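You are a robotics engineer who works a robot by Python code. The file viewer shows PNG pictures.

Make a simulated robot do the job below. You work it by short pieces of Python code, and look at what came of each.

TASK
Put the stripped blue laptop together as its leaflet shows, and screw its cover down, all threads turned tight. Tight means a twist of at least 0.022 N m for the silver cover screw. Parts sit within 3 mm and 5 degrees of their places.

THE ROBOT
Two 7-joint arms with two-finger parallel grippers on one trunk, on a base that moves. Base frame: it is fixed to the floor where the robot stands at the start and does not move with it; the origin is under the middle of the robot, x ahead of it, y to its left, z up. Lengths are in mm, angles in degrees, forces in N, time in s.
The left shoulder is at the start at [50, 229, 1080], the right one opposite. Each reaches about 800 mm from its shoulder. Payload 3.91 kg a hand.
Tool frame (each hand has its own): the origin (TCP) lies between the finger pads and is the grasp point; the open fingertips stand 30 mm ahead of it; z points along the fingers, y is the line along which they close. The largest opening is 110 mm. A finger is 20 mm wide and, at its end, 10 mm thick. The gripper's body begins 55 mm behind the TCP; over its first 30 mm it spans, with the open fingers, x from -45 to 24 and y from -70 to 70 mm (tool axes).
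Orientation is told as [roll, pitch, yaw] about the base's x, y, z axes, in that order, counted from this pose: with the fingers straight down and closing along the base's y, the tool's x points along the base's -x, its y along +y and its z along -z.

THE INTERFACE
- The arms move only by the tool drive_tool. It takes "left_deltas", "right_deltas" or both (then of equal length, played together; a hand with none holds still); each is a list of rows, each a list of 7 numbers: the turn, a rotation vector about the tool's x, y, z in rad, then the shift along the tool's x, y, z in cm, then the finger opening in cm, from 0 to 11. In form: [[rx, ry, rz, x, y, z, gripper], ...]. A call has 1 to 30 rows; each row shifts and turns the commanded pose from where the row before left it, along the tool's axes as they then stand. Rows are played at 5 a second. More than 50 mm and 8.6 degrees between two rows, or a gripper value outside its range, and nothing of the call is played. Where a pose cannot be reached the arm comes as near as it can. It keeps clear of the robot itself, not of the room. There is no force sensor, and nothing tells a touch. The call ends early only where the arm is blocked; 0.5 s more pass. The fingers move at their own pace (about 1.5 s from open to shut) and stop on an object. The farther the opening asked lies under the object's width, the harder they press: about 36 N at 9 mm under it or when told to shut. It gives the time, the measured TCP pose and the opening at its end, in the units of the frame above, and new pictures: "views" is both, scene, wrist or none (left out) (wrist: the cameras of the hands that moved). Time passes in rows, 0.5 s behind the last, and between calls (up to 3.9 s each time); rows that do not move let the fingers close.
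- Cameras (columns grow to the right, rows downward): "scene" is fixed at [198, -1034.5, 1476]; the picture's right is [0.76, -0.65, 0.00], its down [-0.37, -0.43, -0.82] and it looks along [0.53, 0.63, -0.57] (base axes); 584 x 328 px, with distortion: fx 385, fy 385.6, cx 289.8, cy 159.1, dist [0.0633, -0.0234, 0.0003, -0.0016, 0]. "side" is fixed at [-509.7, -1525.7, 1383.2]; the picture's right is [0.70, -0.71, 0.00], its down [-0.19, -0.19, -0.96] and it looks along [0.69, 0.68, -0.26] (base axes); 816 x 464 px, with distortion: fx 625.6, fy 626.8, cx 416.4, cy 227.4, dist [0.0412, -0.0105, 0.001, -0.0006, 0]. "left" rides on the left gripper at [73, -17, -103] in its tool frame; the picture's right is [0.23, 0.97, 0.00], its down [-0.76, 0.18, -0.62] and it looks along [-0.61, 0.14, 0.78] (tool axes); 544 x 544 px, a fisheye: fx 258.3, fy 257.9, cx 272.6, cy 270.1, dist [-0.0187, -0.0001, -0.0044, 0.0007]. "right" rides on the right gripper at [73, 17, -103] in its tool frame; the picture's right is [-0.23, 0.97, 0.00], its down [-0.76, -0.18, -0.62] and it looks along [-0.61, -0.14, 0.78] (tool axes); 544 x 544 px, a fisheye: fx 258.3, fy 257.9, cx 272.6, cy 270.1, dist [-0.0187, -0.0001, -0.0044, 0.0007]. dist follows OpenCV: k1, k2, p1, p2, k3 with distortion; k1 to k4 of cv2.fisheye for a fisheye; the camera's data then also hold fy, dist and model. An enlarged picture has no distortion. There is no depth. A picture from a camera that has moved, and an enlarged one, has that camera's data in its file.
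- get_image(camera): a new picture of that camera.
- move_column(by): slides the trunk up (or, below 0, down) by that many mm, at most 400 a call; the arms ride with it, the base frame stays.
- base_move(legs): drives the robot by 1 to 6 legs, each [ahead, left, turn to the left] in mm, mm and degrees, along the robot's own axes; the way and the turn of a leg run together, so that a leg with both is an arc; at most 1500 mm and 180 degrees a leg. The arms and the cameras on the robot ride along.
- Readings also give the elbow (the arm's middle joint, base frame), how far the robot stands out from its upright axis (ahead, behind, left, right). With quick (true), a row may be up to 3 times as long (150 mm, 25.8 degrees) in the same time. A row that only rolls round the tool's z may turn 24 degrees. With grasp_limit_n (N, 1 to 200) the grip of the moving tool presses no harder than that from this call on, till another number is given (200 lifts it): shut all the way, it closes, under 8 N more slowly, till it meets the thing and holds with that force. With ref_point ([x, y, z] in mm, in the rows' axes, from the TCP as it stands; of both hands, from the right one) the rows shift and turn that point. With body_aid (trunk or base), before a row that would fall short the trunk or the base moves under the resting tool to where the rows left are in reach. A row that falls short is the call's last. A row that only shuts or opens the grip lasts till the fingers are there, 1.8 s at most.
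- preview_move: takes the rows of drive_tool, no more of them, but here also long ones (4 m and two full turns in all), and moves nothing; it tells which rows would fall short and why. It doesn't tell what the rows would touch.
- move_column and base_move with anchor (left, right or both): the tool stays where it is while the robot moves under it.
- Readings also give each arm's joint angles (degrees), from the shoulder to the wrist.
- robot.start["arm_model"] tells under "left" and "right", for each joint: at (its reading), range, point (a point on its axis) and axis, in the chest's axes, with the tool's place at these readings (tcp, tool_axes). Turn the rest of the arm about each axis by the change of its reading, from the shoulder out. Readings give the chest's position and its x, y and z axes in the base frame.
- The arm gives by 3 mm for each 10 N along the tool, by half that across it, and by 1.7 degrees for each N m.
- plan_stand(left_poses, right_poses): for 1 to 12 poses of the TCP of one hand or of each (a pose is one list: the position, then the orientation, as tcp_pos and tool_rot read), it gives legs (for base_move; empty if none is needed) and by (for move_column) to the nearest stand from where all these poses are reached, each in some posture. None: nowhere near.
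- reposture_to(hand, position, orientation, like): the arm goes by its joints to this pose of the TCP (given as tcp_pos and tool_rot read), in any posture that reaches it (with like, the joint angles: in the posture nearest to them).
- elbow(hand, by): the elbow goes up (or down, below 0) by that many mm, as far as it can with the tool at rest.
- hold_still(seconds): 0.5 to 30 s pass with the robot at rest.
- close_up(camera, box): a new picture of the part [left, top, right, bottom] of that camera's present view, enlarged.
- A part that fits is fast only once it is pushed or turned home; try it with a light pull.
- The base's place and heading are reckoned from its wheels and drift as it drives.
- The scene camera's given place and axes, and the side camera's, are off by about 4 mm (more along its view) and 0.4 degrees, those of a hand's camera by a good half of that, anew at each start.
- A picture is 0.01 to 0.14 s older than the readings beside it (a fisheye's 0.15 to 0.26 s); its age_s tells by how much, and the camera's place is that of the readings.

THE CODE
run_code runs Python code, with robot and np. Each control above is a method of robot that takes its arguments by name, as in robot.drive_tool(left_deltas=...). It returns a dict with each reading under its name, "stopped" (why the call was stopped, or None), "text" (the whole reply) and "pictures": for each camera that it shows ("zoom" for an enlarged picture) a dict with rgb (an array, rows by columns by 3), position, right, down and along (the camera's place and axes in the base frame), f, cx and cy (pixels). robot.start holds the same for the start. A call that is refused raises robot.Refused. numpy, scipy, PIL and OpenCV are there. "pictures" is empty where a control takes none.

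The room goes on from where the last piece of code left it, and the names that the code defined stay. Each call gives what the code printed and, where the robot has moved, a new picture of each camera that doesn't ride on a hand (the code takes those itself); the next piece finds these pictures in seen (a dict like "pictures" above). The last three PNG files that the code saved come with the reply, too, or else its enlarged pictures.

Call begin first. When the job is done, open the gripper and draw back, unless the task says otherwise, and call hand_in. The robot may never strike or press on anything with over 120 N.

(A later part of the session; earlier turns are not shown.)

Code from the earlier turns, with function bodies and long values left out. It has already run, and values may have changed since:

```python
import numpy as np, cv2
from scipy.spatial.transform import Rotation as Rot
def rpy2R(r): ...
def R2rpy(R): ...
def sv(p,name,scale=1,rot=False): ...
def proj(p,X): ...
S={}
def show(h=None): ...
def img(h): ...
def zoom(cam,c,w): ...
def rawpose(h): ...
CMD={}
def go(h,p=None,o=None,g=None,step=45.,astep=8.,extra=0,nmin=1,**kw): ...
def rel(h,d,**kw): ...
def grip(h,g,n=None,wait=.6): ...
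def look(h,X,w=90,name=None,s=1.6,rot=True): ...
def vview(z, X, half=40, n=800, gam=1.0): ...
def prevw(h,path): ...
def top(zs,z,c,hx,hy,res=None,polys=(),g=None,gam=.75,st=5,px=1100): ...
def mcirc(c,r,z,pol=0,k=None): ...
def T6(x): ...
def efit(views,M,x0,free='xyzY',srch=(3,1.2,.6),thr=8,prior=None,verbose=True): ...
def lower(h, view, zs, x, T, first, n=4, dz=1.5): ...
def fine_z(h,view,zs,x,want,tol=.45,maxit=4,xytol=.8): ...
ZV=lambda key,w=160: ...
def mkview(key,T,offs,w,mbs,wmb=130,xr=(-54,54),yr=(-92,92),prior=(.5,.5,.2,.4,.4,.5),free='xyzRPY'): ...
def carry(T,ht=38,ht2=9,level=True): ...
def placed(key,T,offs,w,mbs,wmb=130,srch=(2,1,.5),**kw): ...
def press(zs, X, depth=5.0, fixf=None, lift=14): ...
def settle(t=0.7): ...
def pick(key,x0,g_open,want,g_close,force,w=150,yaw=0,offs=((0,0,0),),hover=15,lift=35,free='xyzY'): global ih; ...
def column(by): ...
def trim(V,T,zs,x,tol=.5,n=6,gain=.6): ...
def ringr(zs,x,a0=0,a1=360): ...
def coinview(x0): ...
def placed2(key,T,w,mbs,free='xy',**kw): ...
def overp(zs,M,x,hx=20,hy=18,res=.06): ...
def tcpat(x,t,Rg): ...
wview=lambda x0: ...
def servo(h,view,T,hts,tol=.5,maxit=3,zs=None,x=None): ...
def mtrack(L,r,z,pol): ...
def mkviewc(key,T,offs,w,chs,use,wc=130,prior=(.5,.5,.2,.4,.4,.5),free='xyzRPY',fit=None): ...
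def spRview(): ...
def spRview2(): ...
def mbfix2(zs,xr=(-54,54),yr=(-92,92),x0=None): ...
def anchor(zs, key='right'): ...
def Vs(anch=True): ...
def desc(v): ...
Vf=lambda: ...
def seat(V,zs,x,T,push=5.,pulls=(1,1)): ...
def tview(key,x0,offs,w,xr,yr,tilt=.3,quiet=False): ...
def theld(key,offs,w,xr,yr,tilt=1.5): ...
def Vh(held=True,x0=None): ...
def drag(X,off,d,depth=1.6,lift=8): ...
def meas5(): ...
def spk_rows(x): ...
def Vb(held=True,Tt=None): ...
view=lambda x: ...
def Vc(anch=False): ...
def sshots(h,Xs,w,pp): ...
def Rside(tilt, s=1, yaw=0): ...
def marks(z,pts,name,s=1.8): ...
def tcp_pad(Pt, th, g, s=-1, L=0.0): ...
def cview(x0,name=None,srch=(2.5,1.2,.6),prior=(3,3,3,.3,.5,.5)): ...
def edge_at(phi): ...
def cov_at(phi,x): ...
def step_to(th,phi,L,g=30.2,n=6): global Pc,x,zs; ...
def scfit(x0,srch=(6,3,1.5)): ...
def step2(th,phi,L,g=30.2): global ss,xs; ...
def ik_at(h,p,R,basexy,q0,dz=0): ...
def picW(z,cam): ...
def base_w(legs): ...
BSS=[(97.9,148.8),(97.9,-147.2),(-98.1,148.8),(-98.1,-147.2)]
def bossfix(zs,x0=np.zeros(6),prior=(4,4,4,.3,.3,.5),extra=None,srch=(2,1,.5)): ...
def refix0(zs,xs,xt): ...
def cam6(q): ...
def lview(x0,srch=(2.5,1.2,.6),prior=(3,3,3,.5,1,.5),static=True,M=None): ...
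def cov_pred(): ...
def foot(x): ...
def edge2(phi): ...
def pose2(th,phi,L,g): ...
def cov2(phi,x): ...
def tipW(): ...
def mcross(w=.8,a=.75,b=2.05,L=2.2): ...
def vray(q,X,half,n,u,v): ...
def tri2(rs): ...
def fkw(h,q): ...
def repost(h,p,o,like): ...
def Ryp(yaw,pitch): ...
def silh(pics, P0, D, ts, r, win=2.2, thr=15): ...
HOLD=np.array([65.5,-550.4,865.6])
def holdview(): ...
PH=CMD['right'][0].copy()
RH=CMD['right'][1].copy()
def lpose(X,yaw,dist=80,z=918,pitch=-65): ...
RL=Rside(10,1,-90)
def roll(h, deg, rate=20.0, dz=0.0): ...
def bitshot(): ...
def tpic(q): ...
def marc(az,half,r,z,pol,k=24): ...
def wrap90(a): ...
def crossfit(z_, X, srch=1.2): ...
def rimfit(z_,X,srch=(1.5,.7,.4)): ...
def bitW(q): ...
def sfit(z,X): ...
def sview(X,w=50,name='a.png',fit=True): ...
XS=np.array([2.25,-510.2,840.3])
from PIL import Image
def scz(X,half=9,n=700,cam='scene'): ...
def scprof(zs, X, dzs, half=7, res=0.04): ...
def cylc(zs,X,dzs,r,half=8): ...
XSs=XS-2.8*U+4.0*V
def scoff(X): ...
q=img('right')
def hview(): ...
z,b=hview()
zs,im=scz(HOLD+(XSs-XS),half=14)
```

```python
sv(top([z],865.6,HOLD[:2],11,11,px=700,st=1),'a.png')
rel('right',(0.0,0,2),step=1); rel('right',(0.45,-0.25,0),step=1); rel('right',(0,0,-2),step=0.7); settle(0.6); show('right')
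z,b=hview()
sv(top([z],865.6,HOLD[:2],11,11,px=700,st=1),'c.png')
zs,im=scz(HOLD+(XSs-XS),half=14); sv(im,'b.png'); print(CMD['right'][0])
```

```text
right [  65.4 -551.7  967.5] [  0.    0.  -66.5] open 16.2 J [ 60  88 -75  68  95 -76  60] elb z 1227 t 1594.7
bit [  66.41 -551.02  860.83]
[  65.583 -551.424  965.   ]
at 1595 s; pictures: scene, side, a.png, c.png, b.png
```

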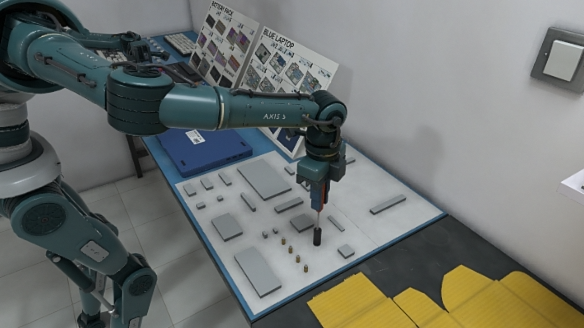

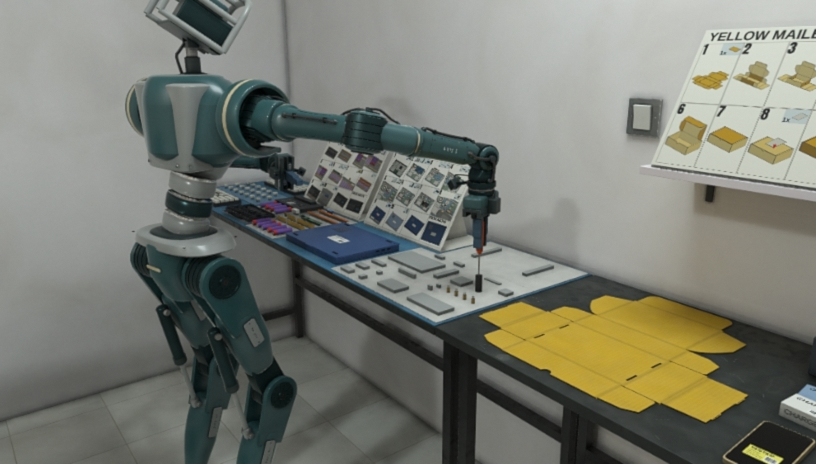

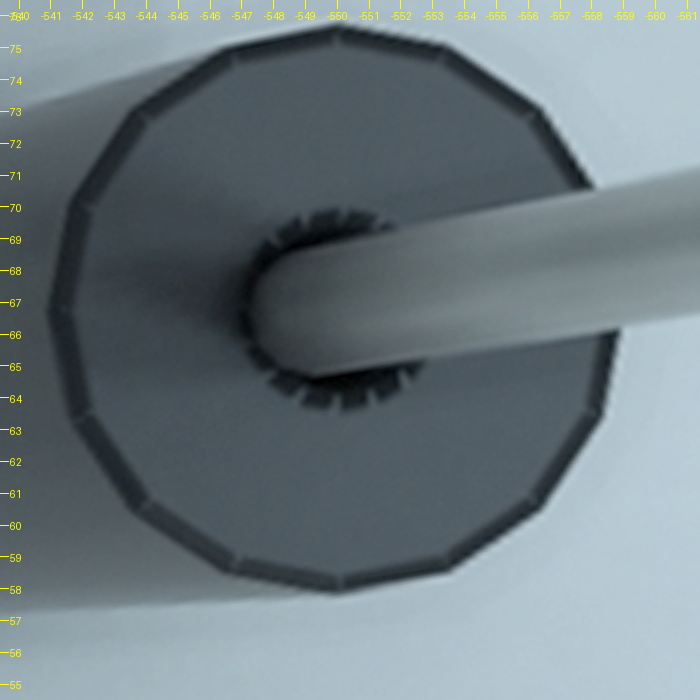

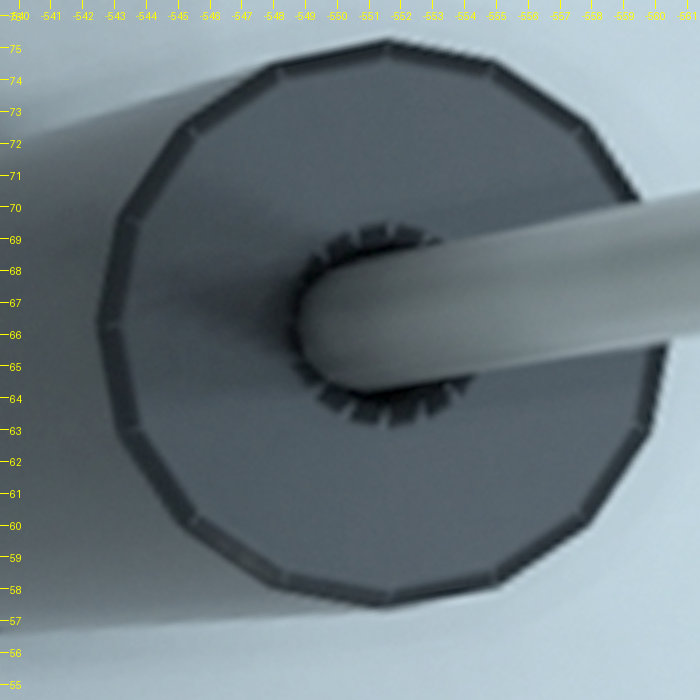

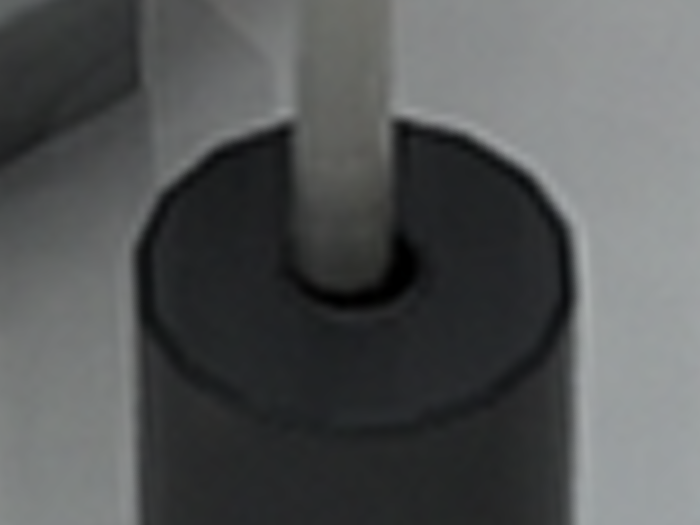

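```python
rel('right',(0.0,0,3.5),step=1); rel('right',(0,-0.7,0),step=1); rel('right',(0,0,-3.5),step=0.7); settle(0.6); show('right')
z,b=hview()
sv(top([z],865.6,HOLD[:2],11,11,px=700,st=1),'c.png')
zs,im=scz(HOLD+(XSs-XS),half=14); sv(im,'b.png'); print(CMD['right'][0])
```

```text
right [  65.6 -552.6  964.9] [ -0.    0.1 -66.5] open 16.2 J [ 60  87 -75  67  95 -76  59] elb z 1226 t 1598.1
bit [  64.28 -552.46  857.66]
[  65.583 -552.124  965.   ]
at 1598 s; pictures: scene, side, c.png, b.png
```

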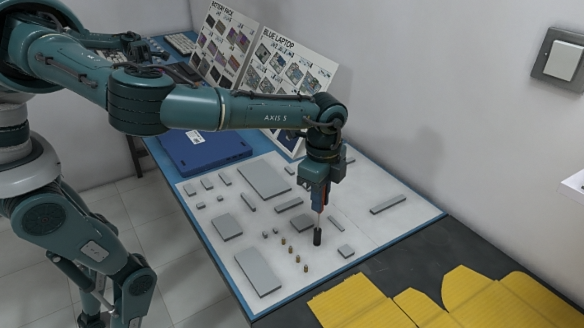

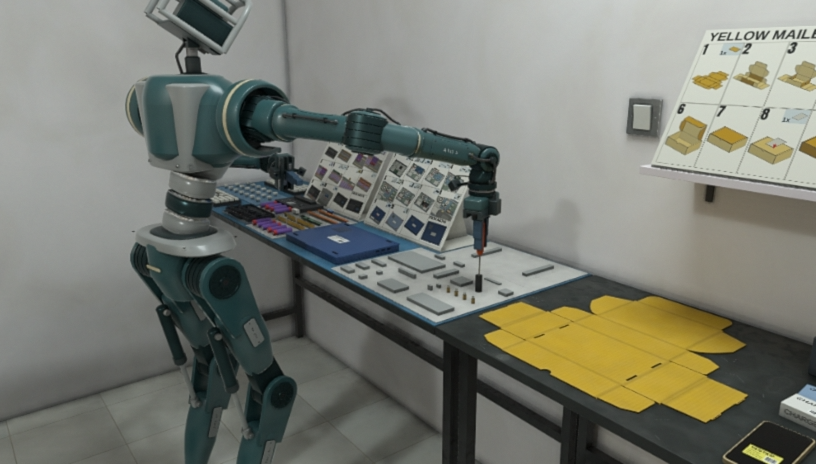

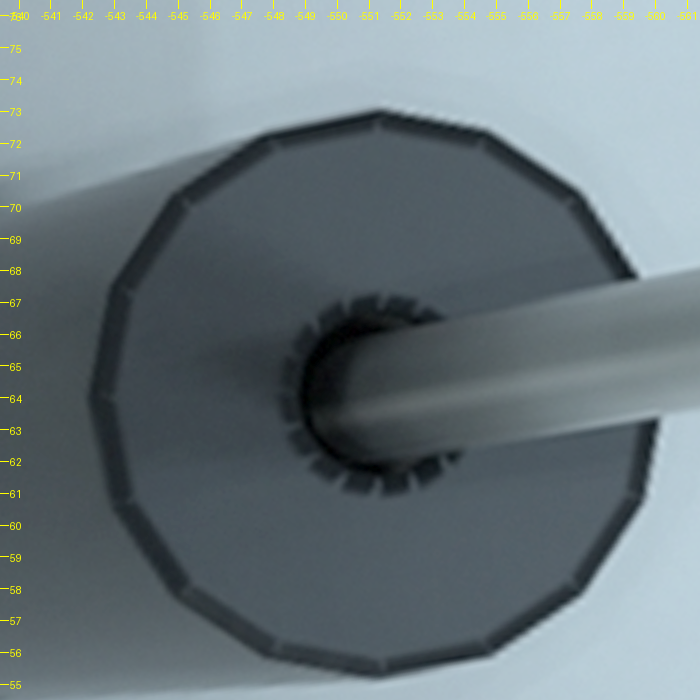

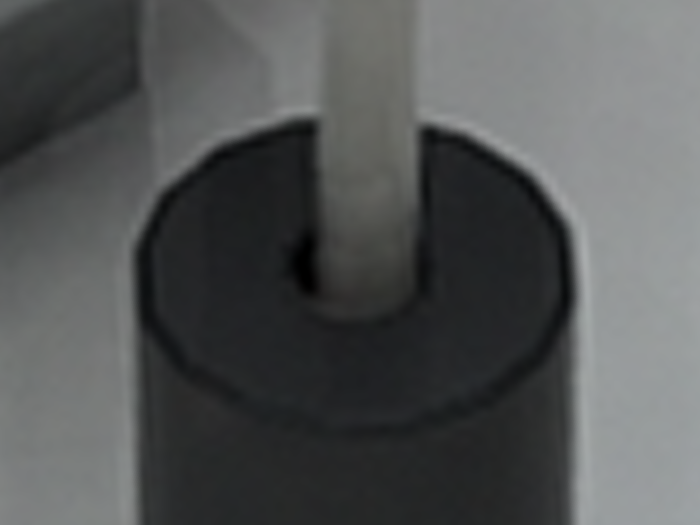

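```python
go('right',(65.5,-551.5,945),step=4); settle(0.5); show('right')
go('right',(65.4,-551.3,930.3),step=3); settle(0.5); show('right')
Rl=Rot.from_rotvec([0,np.radians(0.7),0]).as_matrix()@CMD['right'][1]
go('right',CMD['right'][0]+[1.3,0,0],Rl); settle(0.5); show('right')
grip('right',24,wait=0.8); grip('right',40,wait=0.8)
go('right',(66.5,-551.3,1025),RH,step=15); settle(0.6); show('right')
zs,im=scz(HOLD+(XSs-XS)+[0,0,40],half=85,n=800); sv(im,'b.png')
```

```text
right [  65.9 -552.7  944.7] [ -0.    0.1 -66.5] open 16.2 J [ 58  86 -76  66  96 -72  59] elb z 1221 t 1600.3
right [  64.2 -551.5  930.2] [  0.    0.  -66.5] open 16.2 J [ 57  85 -77  65  96 -70  59] elb z 1218 t 1602.3
right [  65.6 -553.6  929.6] [ -0.6   0.3 -66.6] open 16.2 J [ 57  84 -77  64  96 -71  59] elb z 1218 t 1603.4
right [  67.1 -552.9 1025.2] [  0.2   0.1 -66.5] open 40.4 J [ 64  89 -69  70  91 -86  60] elb z 1238 t 1609.3
at 1609 s; pictures: scene, side, b.png
```

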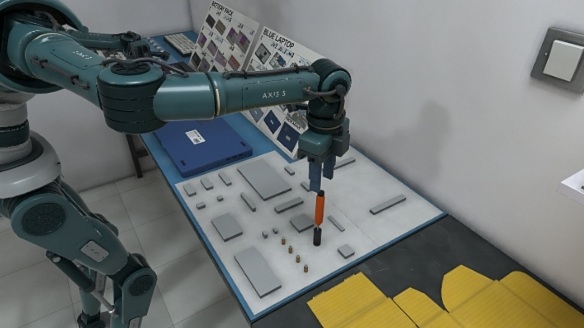

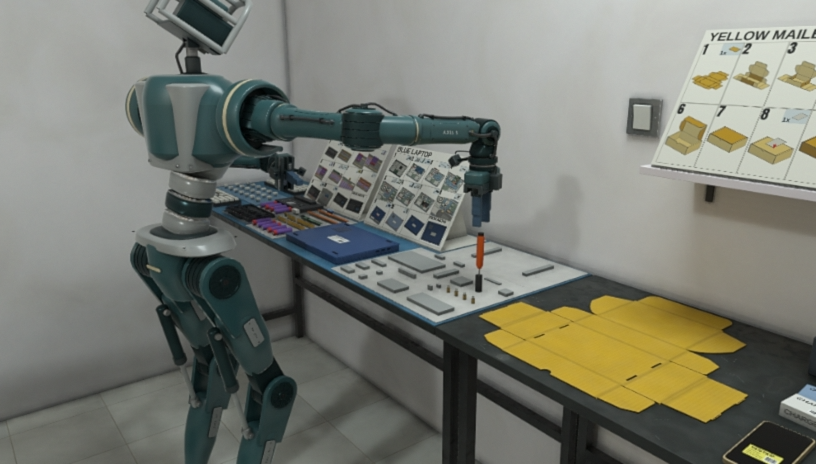

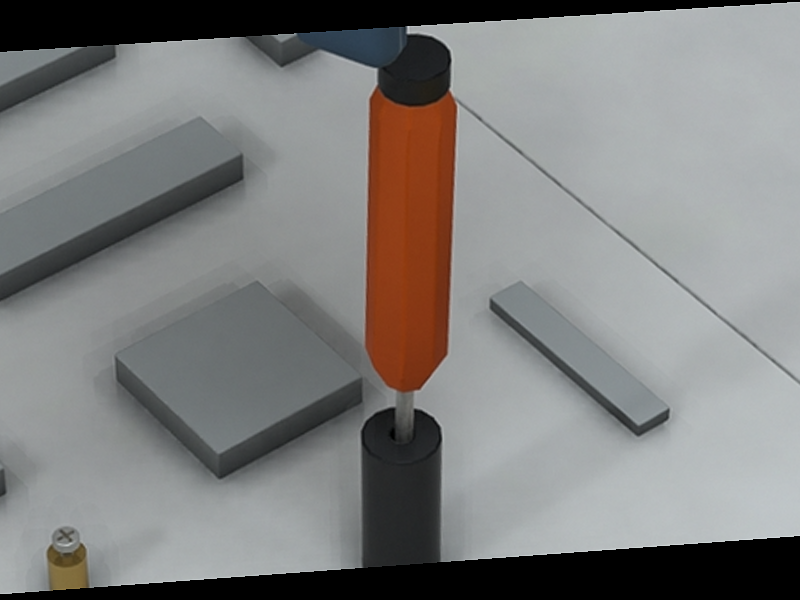

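```python
R1=rpy2R([0,0,-25])
go('right',(1.8,-510.7,1025),R1,g=14,step=20,astep=8)
go('right',(1.8,-510.7,940),step=20); go('right',(1.8,-510.7,885),step=10); settle(0.8); show('right')
TIP=np.array([0,0,29.4])
def sview2(X,w=45,name=None,pt=TIP):
    q=img('right'); z=zoom('right',proj(q,X),w)
    p,R=z['tcp']; b=p+R@pt
    c=crossfit(z,X); c=crossfit(z,np.r_[c[:2],X[2]])
    # correct for z-reading noise using the command height
    dz=CMD['right'][0][2]-p[2]; v=c[:3]-z['position']; cc=c[:3]+np.r_[v[:2]/(-v[2])*dz,0]
    print('cross',c[:3].round(2),'ang',round(c[5],1),'tip',b.round(2),'d',(c[:3]-b).round(2),'d(cmd z)',(cc-b)[:2].round(2),'dz',round(dz,2))
    if name: sv(z['rgb'],name)
    return z,c,b,(0.5*(cc+c[:3])-b)
z,c,b,d=sview2(XS,60,'a.png')
look('scene',np.array([30,-530,930.]),200,'b.png',2)
```

```text
right [   1.2 -510.7  884.6] [ -0.1   0.3 -25. ] open 13.7 J [ 51  93 -86  84  96 -56  28] elb z 1240 t 1616.3
cross [   2.57 -511.27  840.3 ] ang -0.1 tip [   2.21 -510.38  856.34] d [  0.36  -0.89 -16.04] d(cmd z) [ 0.07 -0.66] dz -0.74
at 1616 s; pictures: scene, side, a.png, b.png.png
```

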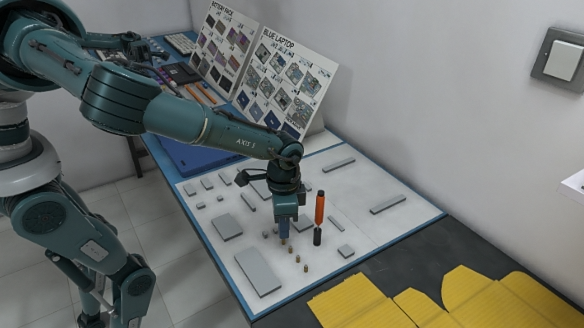

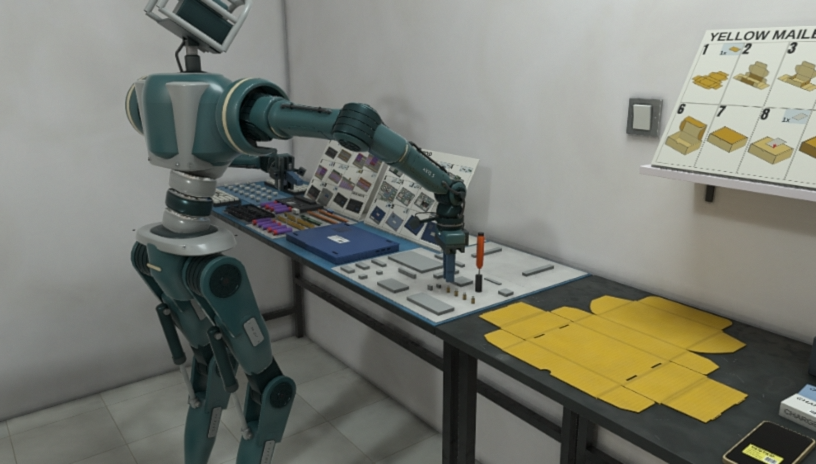

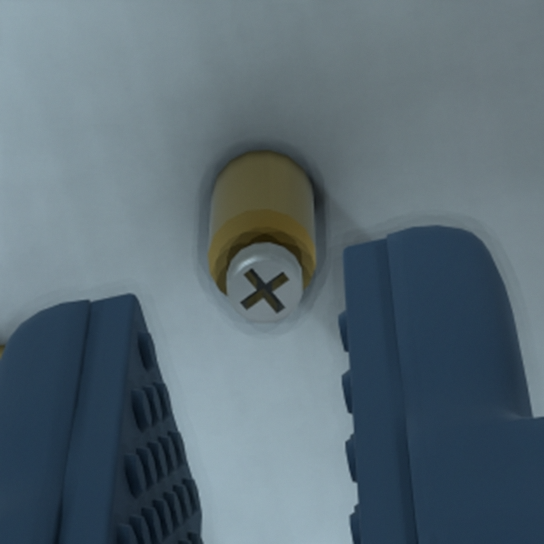

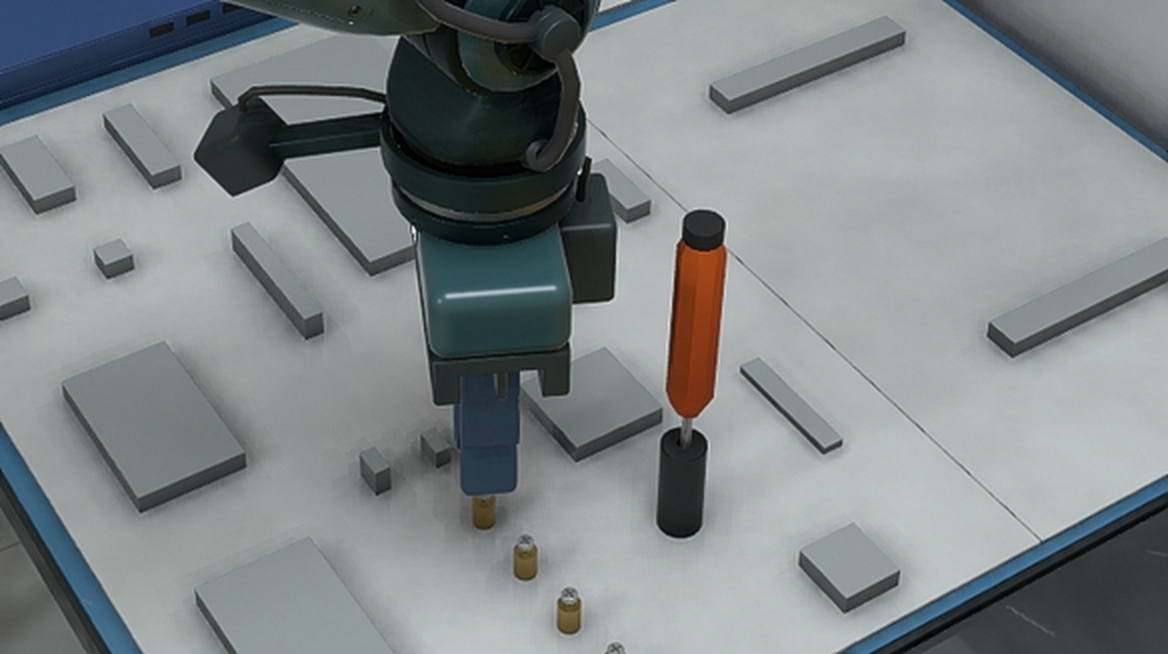

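```python
rel('right',(d[0],d[1],-18),step=4); settle(0.8); show('right')
z,c,b,d=sview2(XS,60,'a.png'); print(CMD['right'][0])
zs,im=scz(XSs,half=22); sv(im,'b.png')
```

```text
right [   2.6 -510.9  866.5] [ -0.1   0.3 -25. ] open 13.7 J [ 50  91 -87  82  96 -53  28] elb z 1236 t 1618.6
cross [   1.   -510.34  840.3 ] ang -0.2 tip [   1.5  -509.99  836.97] d [-0.5  -0.35  3.33] d(cmd z) [-0.22 -0.57] dz 0.63
[   2.017 -511.475  867.   ]
at 1619 s; pictures: scene, side, a.png, b.png
```

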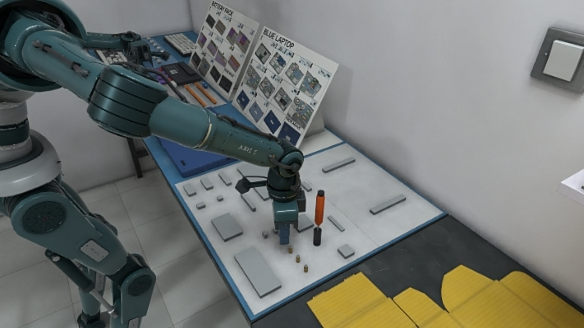

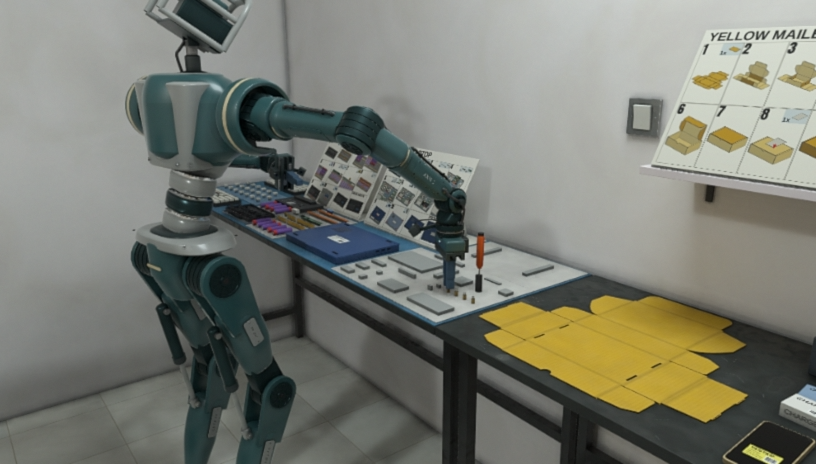

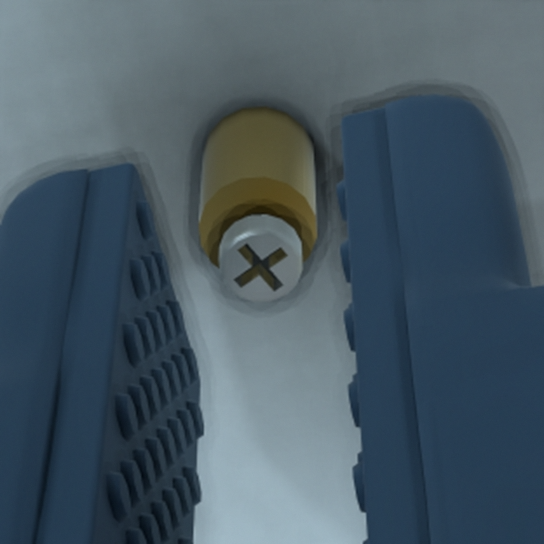

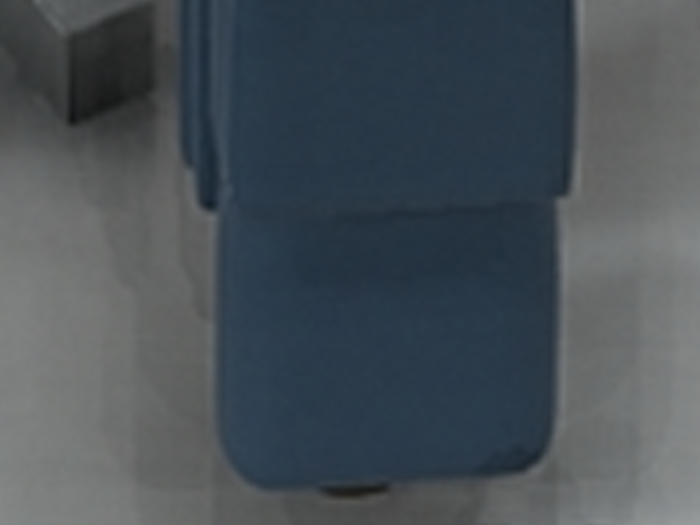

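```python
rel('right',(-0.15,-0.35,-0.3)); settle(0.7)
z,c,b,d=sview2(XS,60)
grip('right',9,25,wait=0.5)
grip('right',0,25,wait=1.0); show('right')
z,c,b,d=sview2(XS,45,'a.png'); print(CMD['right'][0])
```

```text
cross [   1.74 -510.43  840.3 ] ang -0.2 tip [   1.48 -511.23  836.26] d [0.26 0.8  4.04] d(cmd z) [0.72 0.44] dz 1.04
right [   2.9 -513.1  866. ] [  0.3   0.2 -25.1] open 5.1 J [ 49  91 -87  82  97 -53  27] elb z 1234 t 1622.6
cross [   0.42 -512.29  840.3 ] ang 16.2 tip [   1.03 -512.47  836.87] d [-0.62  0.18  3.43] d(cmd z) [-0.42  0.04] dz 0.43
[   1.867 -511.825  866.7  ]
at 1623 s; pictures: scene, side, a.png
```

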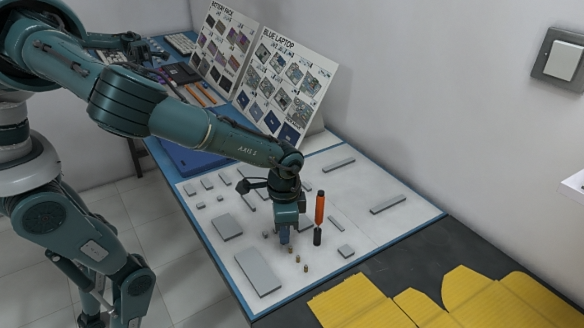

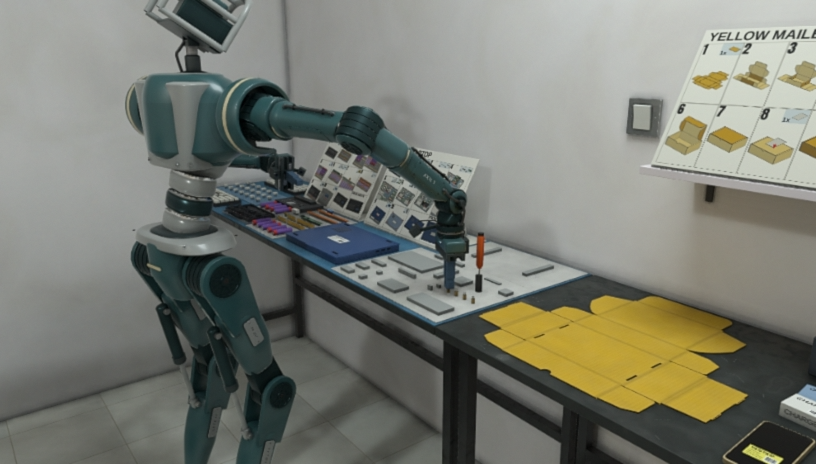

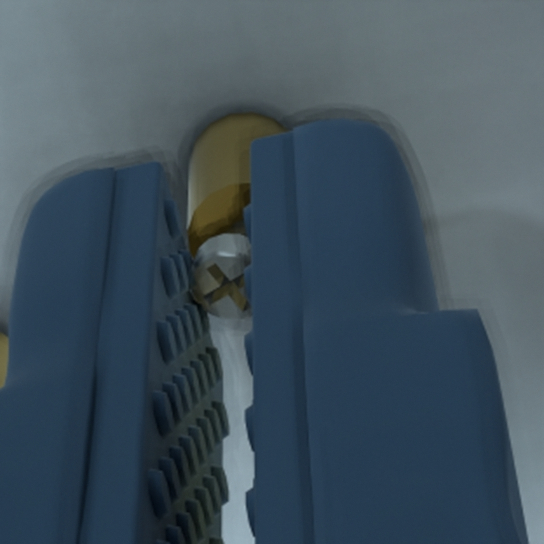

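```python
rel('right',(0.1,0.3,8),step=1.5); rel('right',(0,0,22),step=5); settle(0.8); show('right')
q=img('right'); p,R=q['tcp']; z=zoom('right',proj(q,p+R@[0,0,30]),45); sv(z['rgb'],'a.png')
zs,im=scz(XSs+[0,0,22],half=30); sv(im,'b.png')
```

```text
right [   2.8 -512.5  896.8] [  0.3   0.2 -25.1] open 5.1 J [ 51  94 -84  85  97 -57  28] elb z 1244 t 1626.4
at 1626 s; pictures: scene, side, a.png, b.png
```

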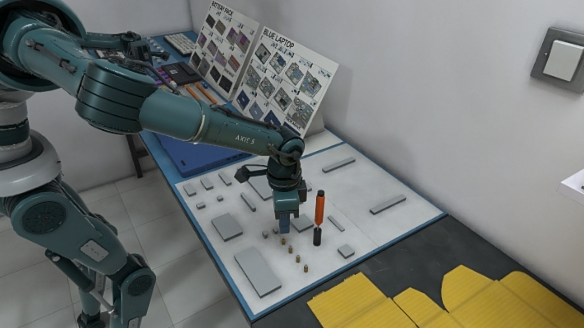

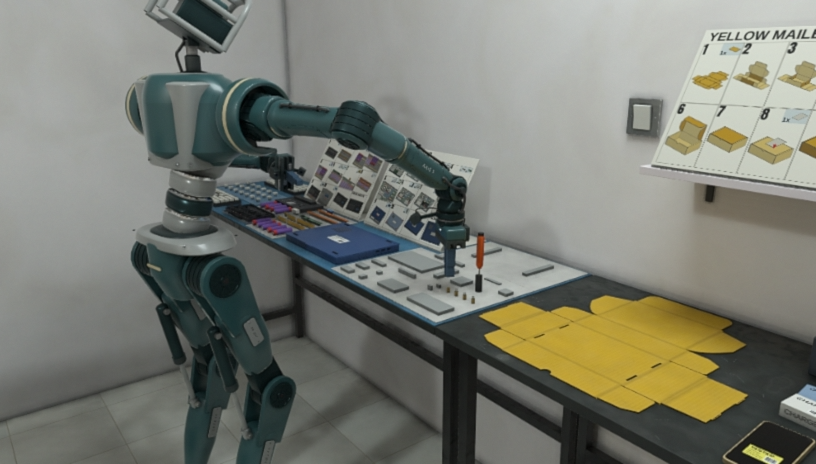

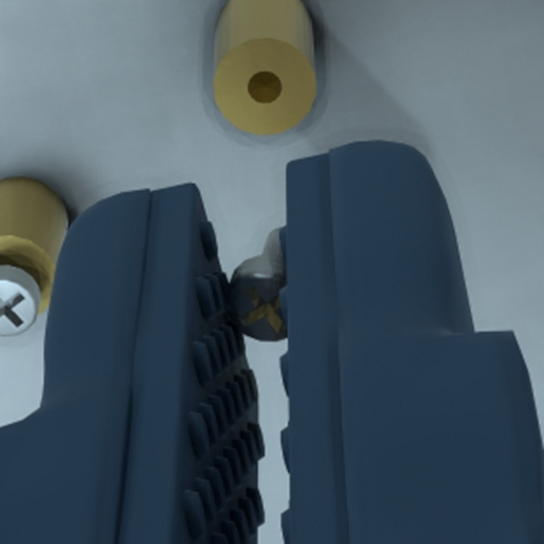

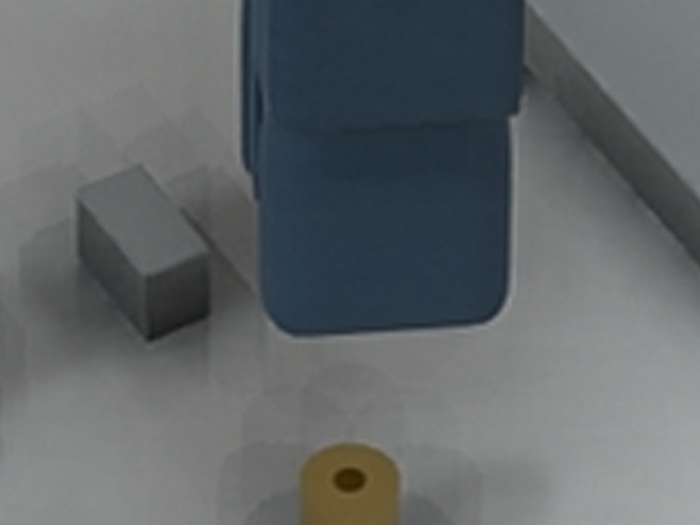

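```python
print(CMD['left'][0], RL@np.array([73,-17,-103.]), BSS)
H=np.array([97.9,-147.2,844.6])
print(prevw('left',[((25,-42,1010),RL),((25,-42,932),RL)]))
go('right',(2,-511,1010),step=20)
go('left',(25,-42,1010),RL,step=25); go('left',(25,-42,935),RL,step=15)
go('right',(40,-350,1010),rpy2R([0,0,0]),step=25)
go('right',(H[0],H[1],1000),step=25); go('right',(H[0],H[1],975),step=15); settle(0.8); show()
ql=img('left'); p,R=rawpose('right')
z=zoom('left',proj(ql,p+R@[0,0,30]),45); sv(vview(z,p+R@[0,0,30],16,800),'a.png'); sv(ql['rgb'],'b.png')
```

```text
[ -70.  150. 1010.] [ 73.    104.387   1.144] [(97.9, 148.8), (97.9, -147.2), (-98.1, 148.8), (-98.1, -147.2)]
every row is in reach
None
left [ 24.8 -41.6 936.1] [  80.1    0.  -180. ] open 0.1 J [ 45   7 -68  63 -52  52  -4] elb z 1030 t 1640.5
right [  97.6 -147.4  974.8] [ 0.1 -0.3  0.3] open 5.1 J [ 67  52 -73  98  76 -90  57] elb z 1166 t 1640.5
at 1640 s; pictures: scene, side, a.png, b.png
```

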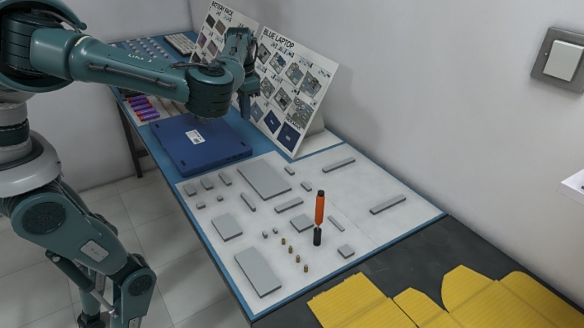

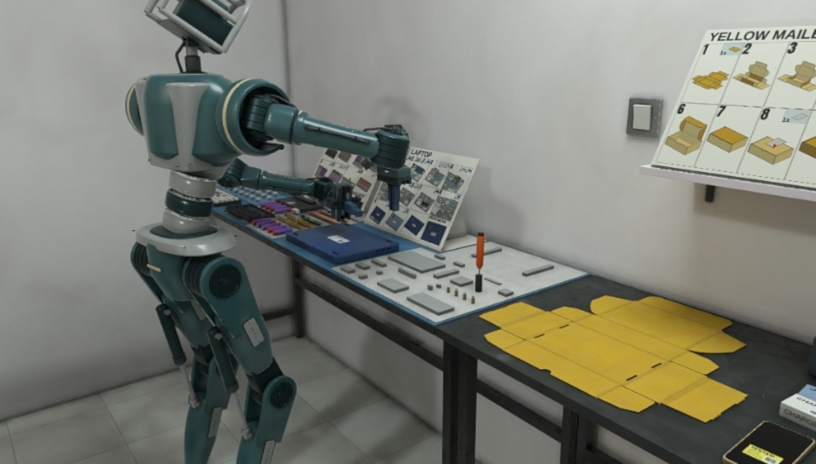

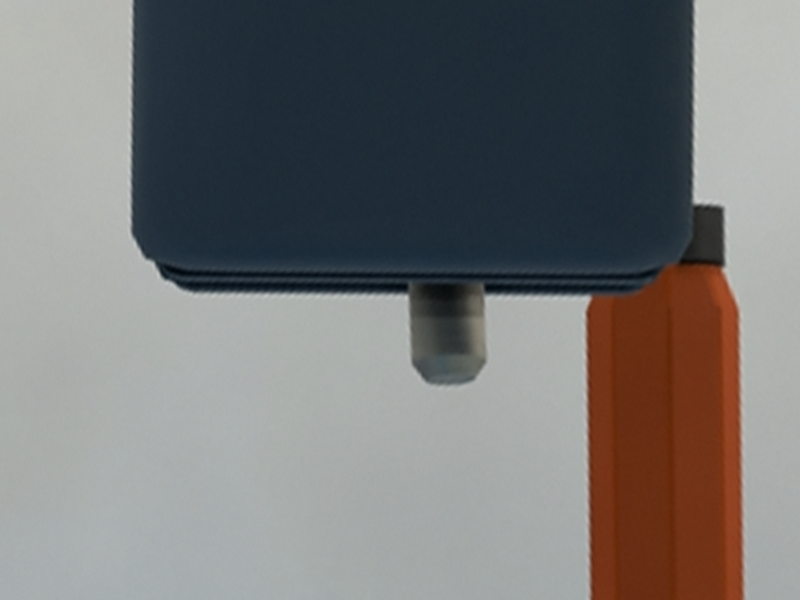

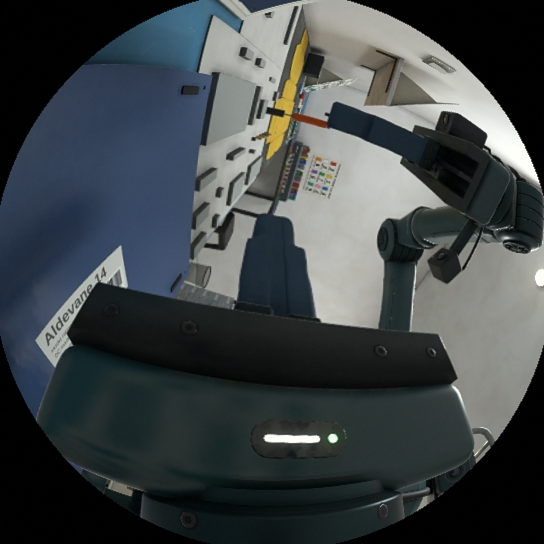

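```python
def lview(X=None,half=16,n=700,w=45):
    ql=img('left')
    if X is None:
        p,R=CMD['right']; X=p+R@[0,0,30]
    z=zoom('left',proj(ql,X),w); return z,np.array(vview(z,X,half,n))
ims=[]
for a in (90,90):
    roll('right',a,rate=15); settle(0.8); show('right')
    z,im=lview(); ims.append(im)
Image.fromarray(np.hstack(ims)).save('a.png')
```

```text
right [  97.4 -147.9  974.5] [-0.2 -0.1 89.9] open 5.1 J [ 71  53 -78  98  78 -87 -32] elb z 1181 t 1642.8
right [  96.1 -148.9  976.4] [  -0.2   -0.1 -179.8] open 5.1 J [  73   53  -82   97   80  -86 -123] elb z 1187 t 1645.2
at 1645 s; pictures: scene, side, a.png
```

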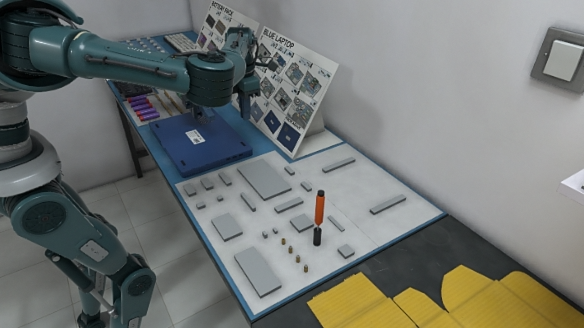

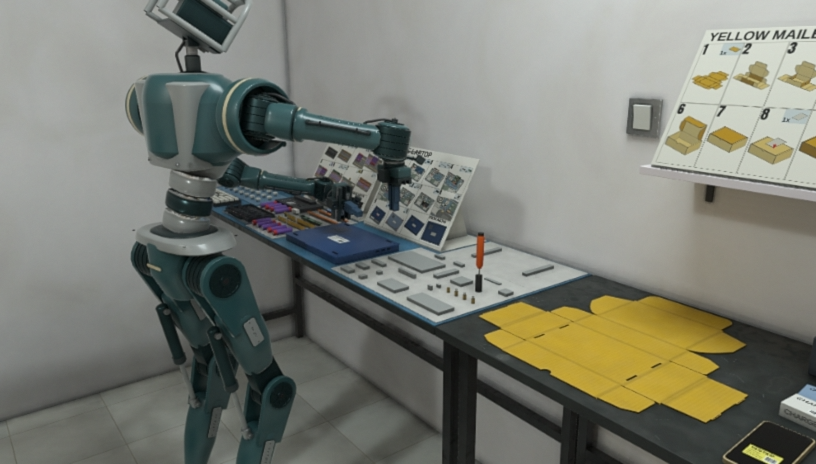

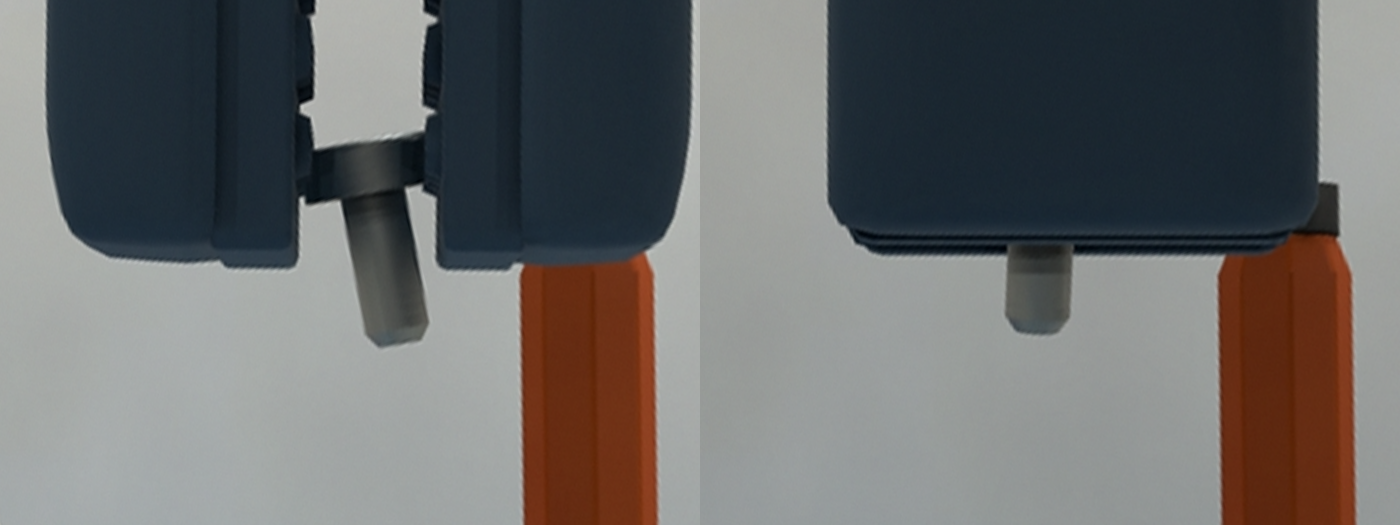

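```python
roll('right',-90,rate=15); go('right',(H[0],H[1],905),step=15); settle(0.8); show('right')
q=img('right'); p,R=q['tcp']; z=zoom('right',proj(q,p+R@[0,0,33]),45)
im=z['rgb'].copy(); im=cv2.resize(np.clip((im/255.)**0.6*255,0,255).astype(np.uint8),None,fx=1.6,fy=1.6)
def dot(im,z,X,s=1.6,col=(255,0,0)):
    uv=(proj(z,X)+0.5)*s-0.5; cv2.circle(im,(int(round(uv[0])),int(round(uv[1]))),3,col,-1)
for X in [(1.4,-0.15,23.9),(1.4,1.3,33.3)]: dot(im,z,p+R@np.array(X))
for X in [(10,3.3,29.4),(10,-3.3,29.4)]: dot(im,z,p+R@np.array(X),col=(0,255,0))
Image.fromarray(im).save('a.png')
z2=zoom('right',proj(q,H),60); sv(top([z2],844.6,H[:2]+[-8,0],24,24,px=800,st=2),'b.png')
zl,im=lview(H+[0,0,12],half=26,n=900); Image.fromarray(im).save('c.png')
```

```text
right [  96.7 -147.4  906.2] [-0.2  0.  90. ] open 5.1 J [ 63  50 -80  93  72 -80 -34] elb z 1153 t 1649.4
at 1649 s; pictures: scene, side, a.png, b.png, c.png
```

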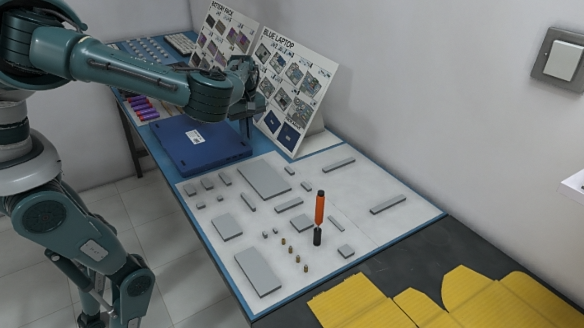

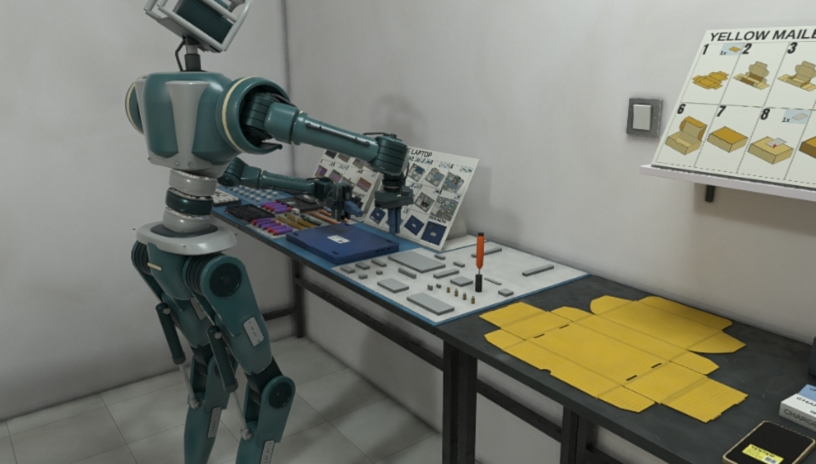

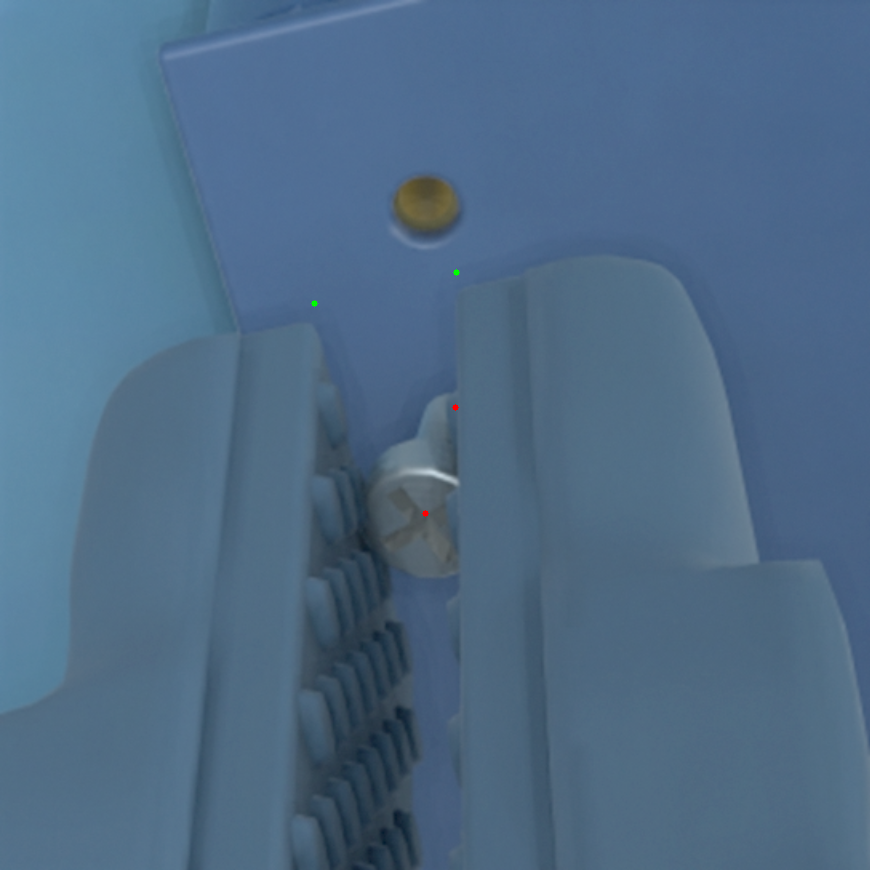

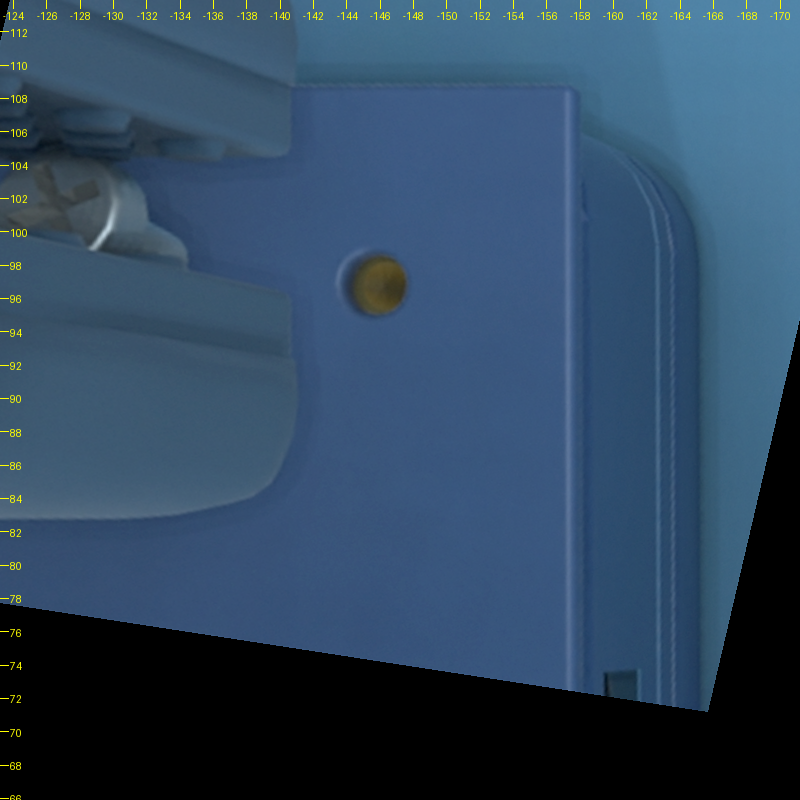

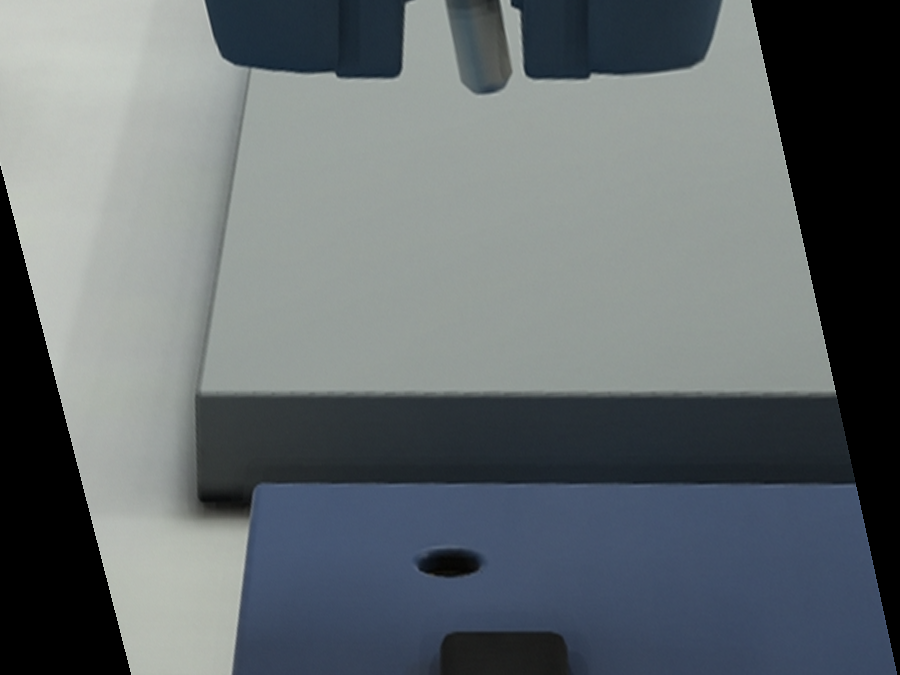

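```python
def holefit(z,X,r=2.0,srch=2.5):
    res=0.05; h=r+srch+1
    a=np.arange(-h,h,res); A,B=np.meshgrid(a,a,indexing='ij')
    P=np.stack([X[0]+A,X[1]+B,np.full_like(A,X[2])],-1).reshape(-1,3)
    uv=proj(z,P).reshape(A.shape+(2,)).astype(np.float32)
    I=cv2.remap(z['rgb'].astype(np.float32),uv[...,0],uv[...,1],cv2.INTER_LINEAR)
    ch=I[...,2]/(I.sum(-1)+30); 
    L=I.sum(-1)
    ring=(np.hypot(A,B)<r+srch)
    bg=np.median(I[ring],0)
    D=np.clip(np.linalg.norm(I-bg,axis=-1)/np.linalg.norm(bg)/0.18,0,1).astype(np.float32)
    t=np.arange(-r-0.6,r+0.6+res/2,res); TA,TB=np.meshgrid(t,t,indexing='ij'); rr=np.hypot(TA,TB)
    T=((rr<r)&(rr>r-0.6))*1.0; T2=((rr>=r)&(rr<r+0.6))*1.0; T=(T/T.sum()-T2/T2.sum()).astype(np.float32)
    M=cv2.matchTemplate(D,T,cv2.TM_CCORR); _,mx,_,loc=cv2.minMaxLoc(M)
    c=np.array([X[0]+a[loc[1]]-t[0],X[1]+a[loc[0]]-t[0],X[2]])
    return c,mx
ST=np.array([1.4,1.3,33.3])
def rview(H,name=None):
    q=img('right'); p,R=q['tcp']; z=zoom('right',proj(q,H),45)
    c,s=holefit(z,H); b=p+R@ST
    print('R: hole',c.round(2),'q',round(s,2),'tip',b.round(2),'d',(c-b).round(2),'cmd-z tip height',round(CMD['right'][0][2]-ST[2]-H[2],2))
    if name: sv(top([z],H[2],H[:2],8,8,px=640,st=1),name)
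    return z,c,b
c,s=holefit(z2,H); p,R=z2['tcp']; print(c,s,p+R@ST)
d=c-(p+R@ST)
rel('right',(d[0],d[1],881.5-CMD['right'][0][2]),step=5); settle(0.8); show('right')
z,c,b=rview(H,'a.png')
zl,im=lview(H+[0,0,2],half=10,n=800); Image.fromarray(im).save('c.png')
```

```text
[  96.8  -145.75  844.6 ] 0.662868320941925 [  94.773 -148.154  872.841]
right [  98.6 -143.2  883.3] [-0.2  0.  90. ] open 5.1 J [ 61  48 -81  90  71 -77 -35] elb z 1143 t 1651.7
R: hole [  97.55 -146.2   844.6 ] q 0.28 tip [  97.69 -144.9   848.99] d [-0.14 -1.3  -4.39] cmd-z tip height 3.6
at 1652 s; pictures: scene, side, a.png, c.png
```

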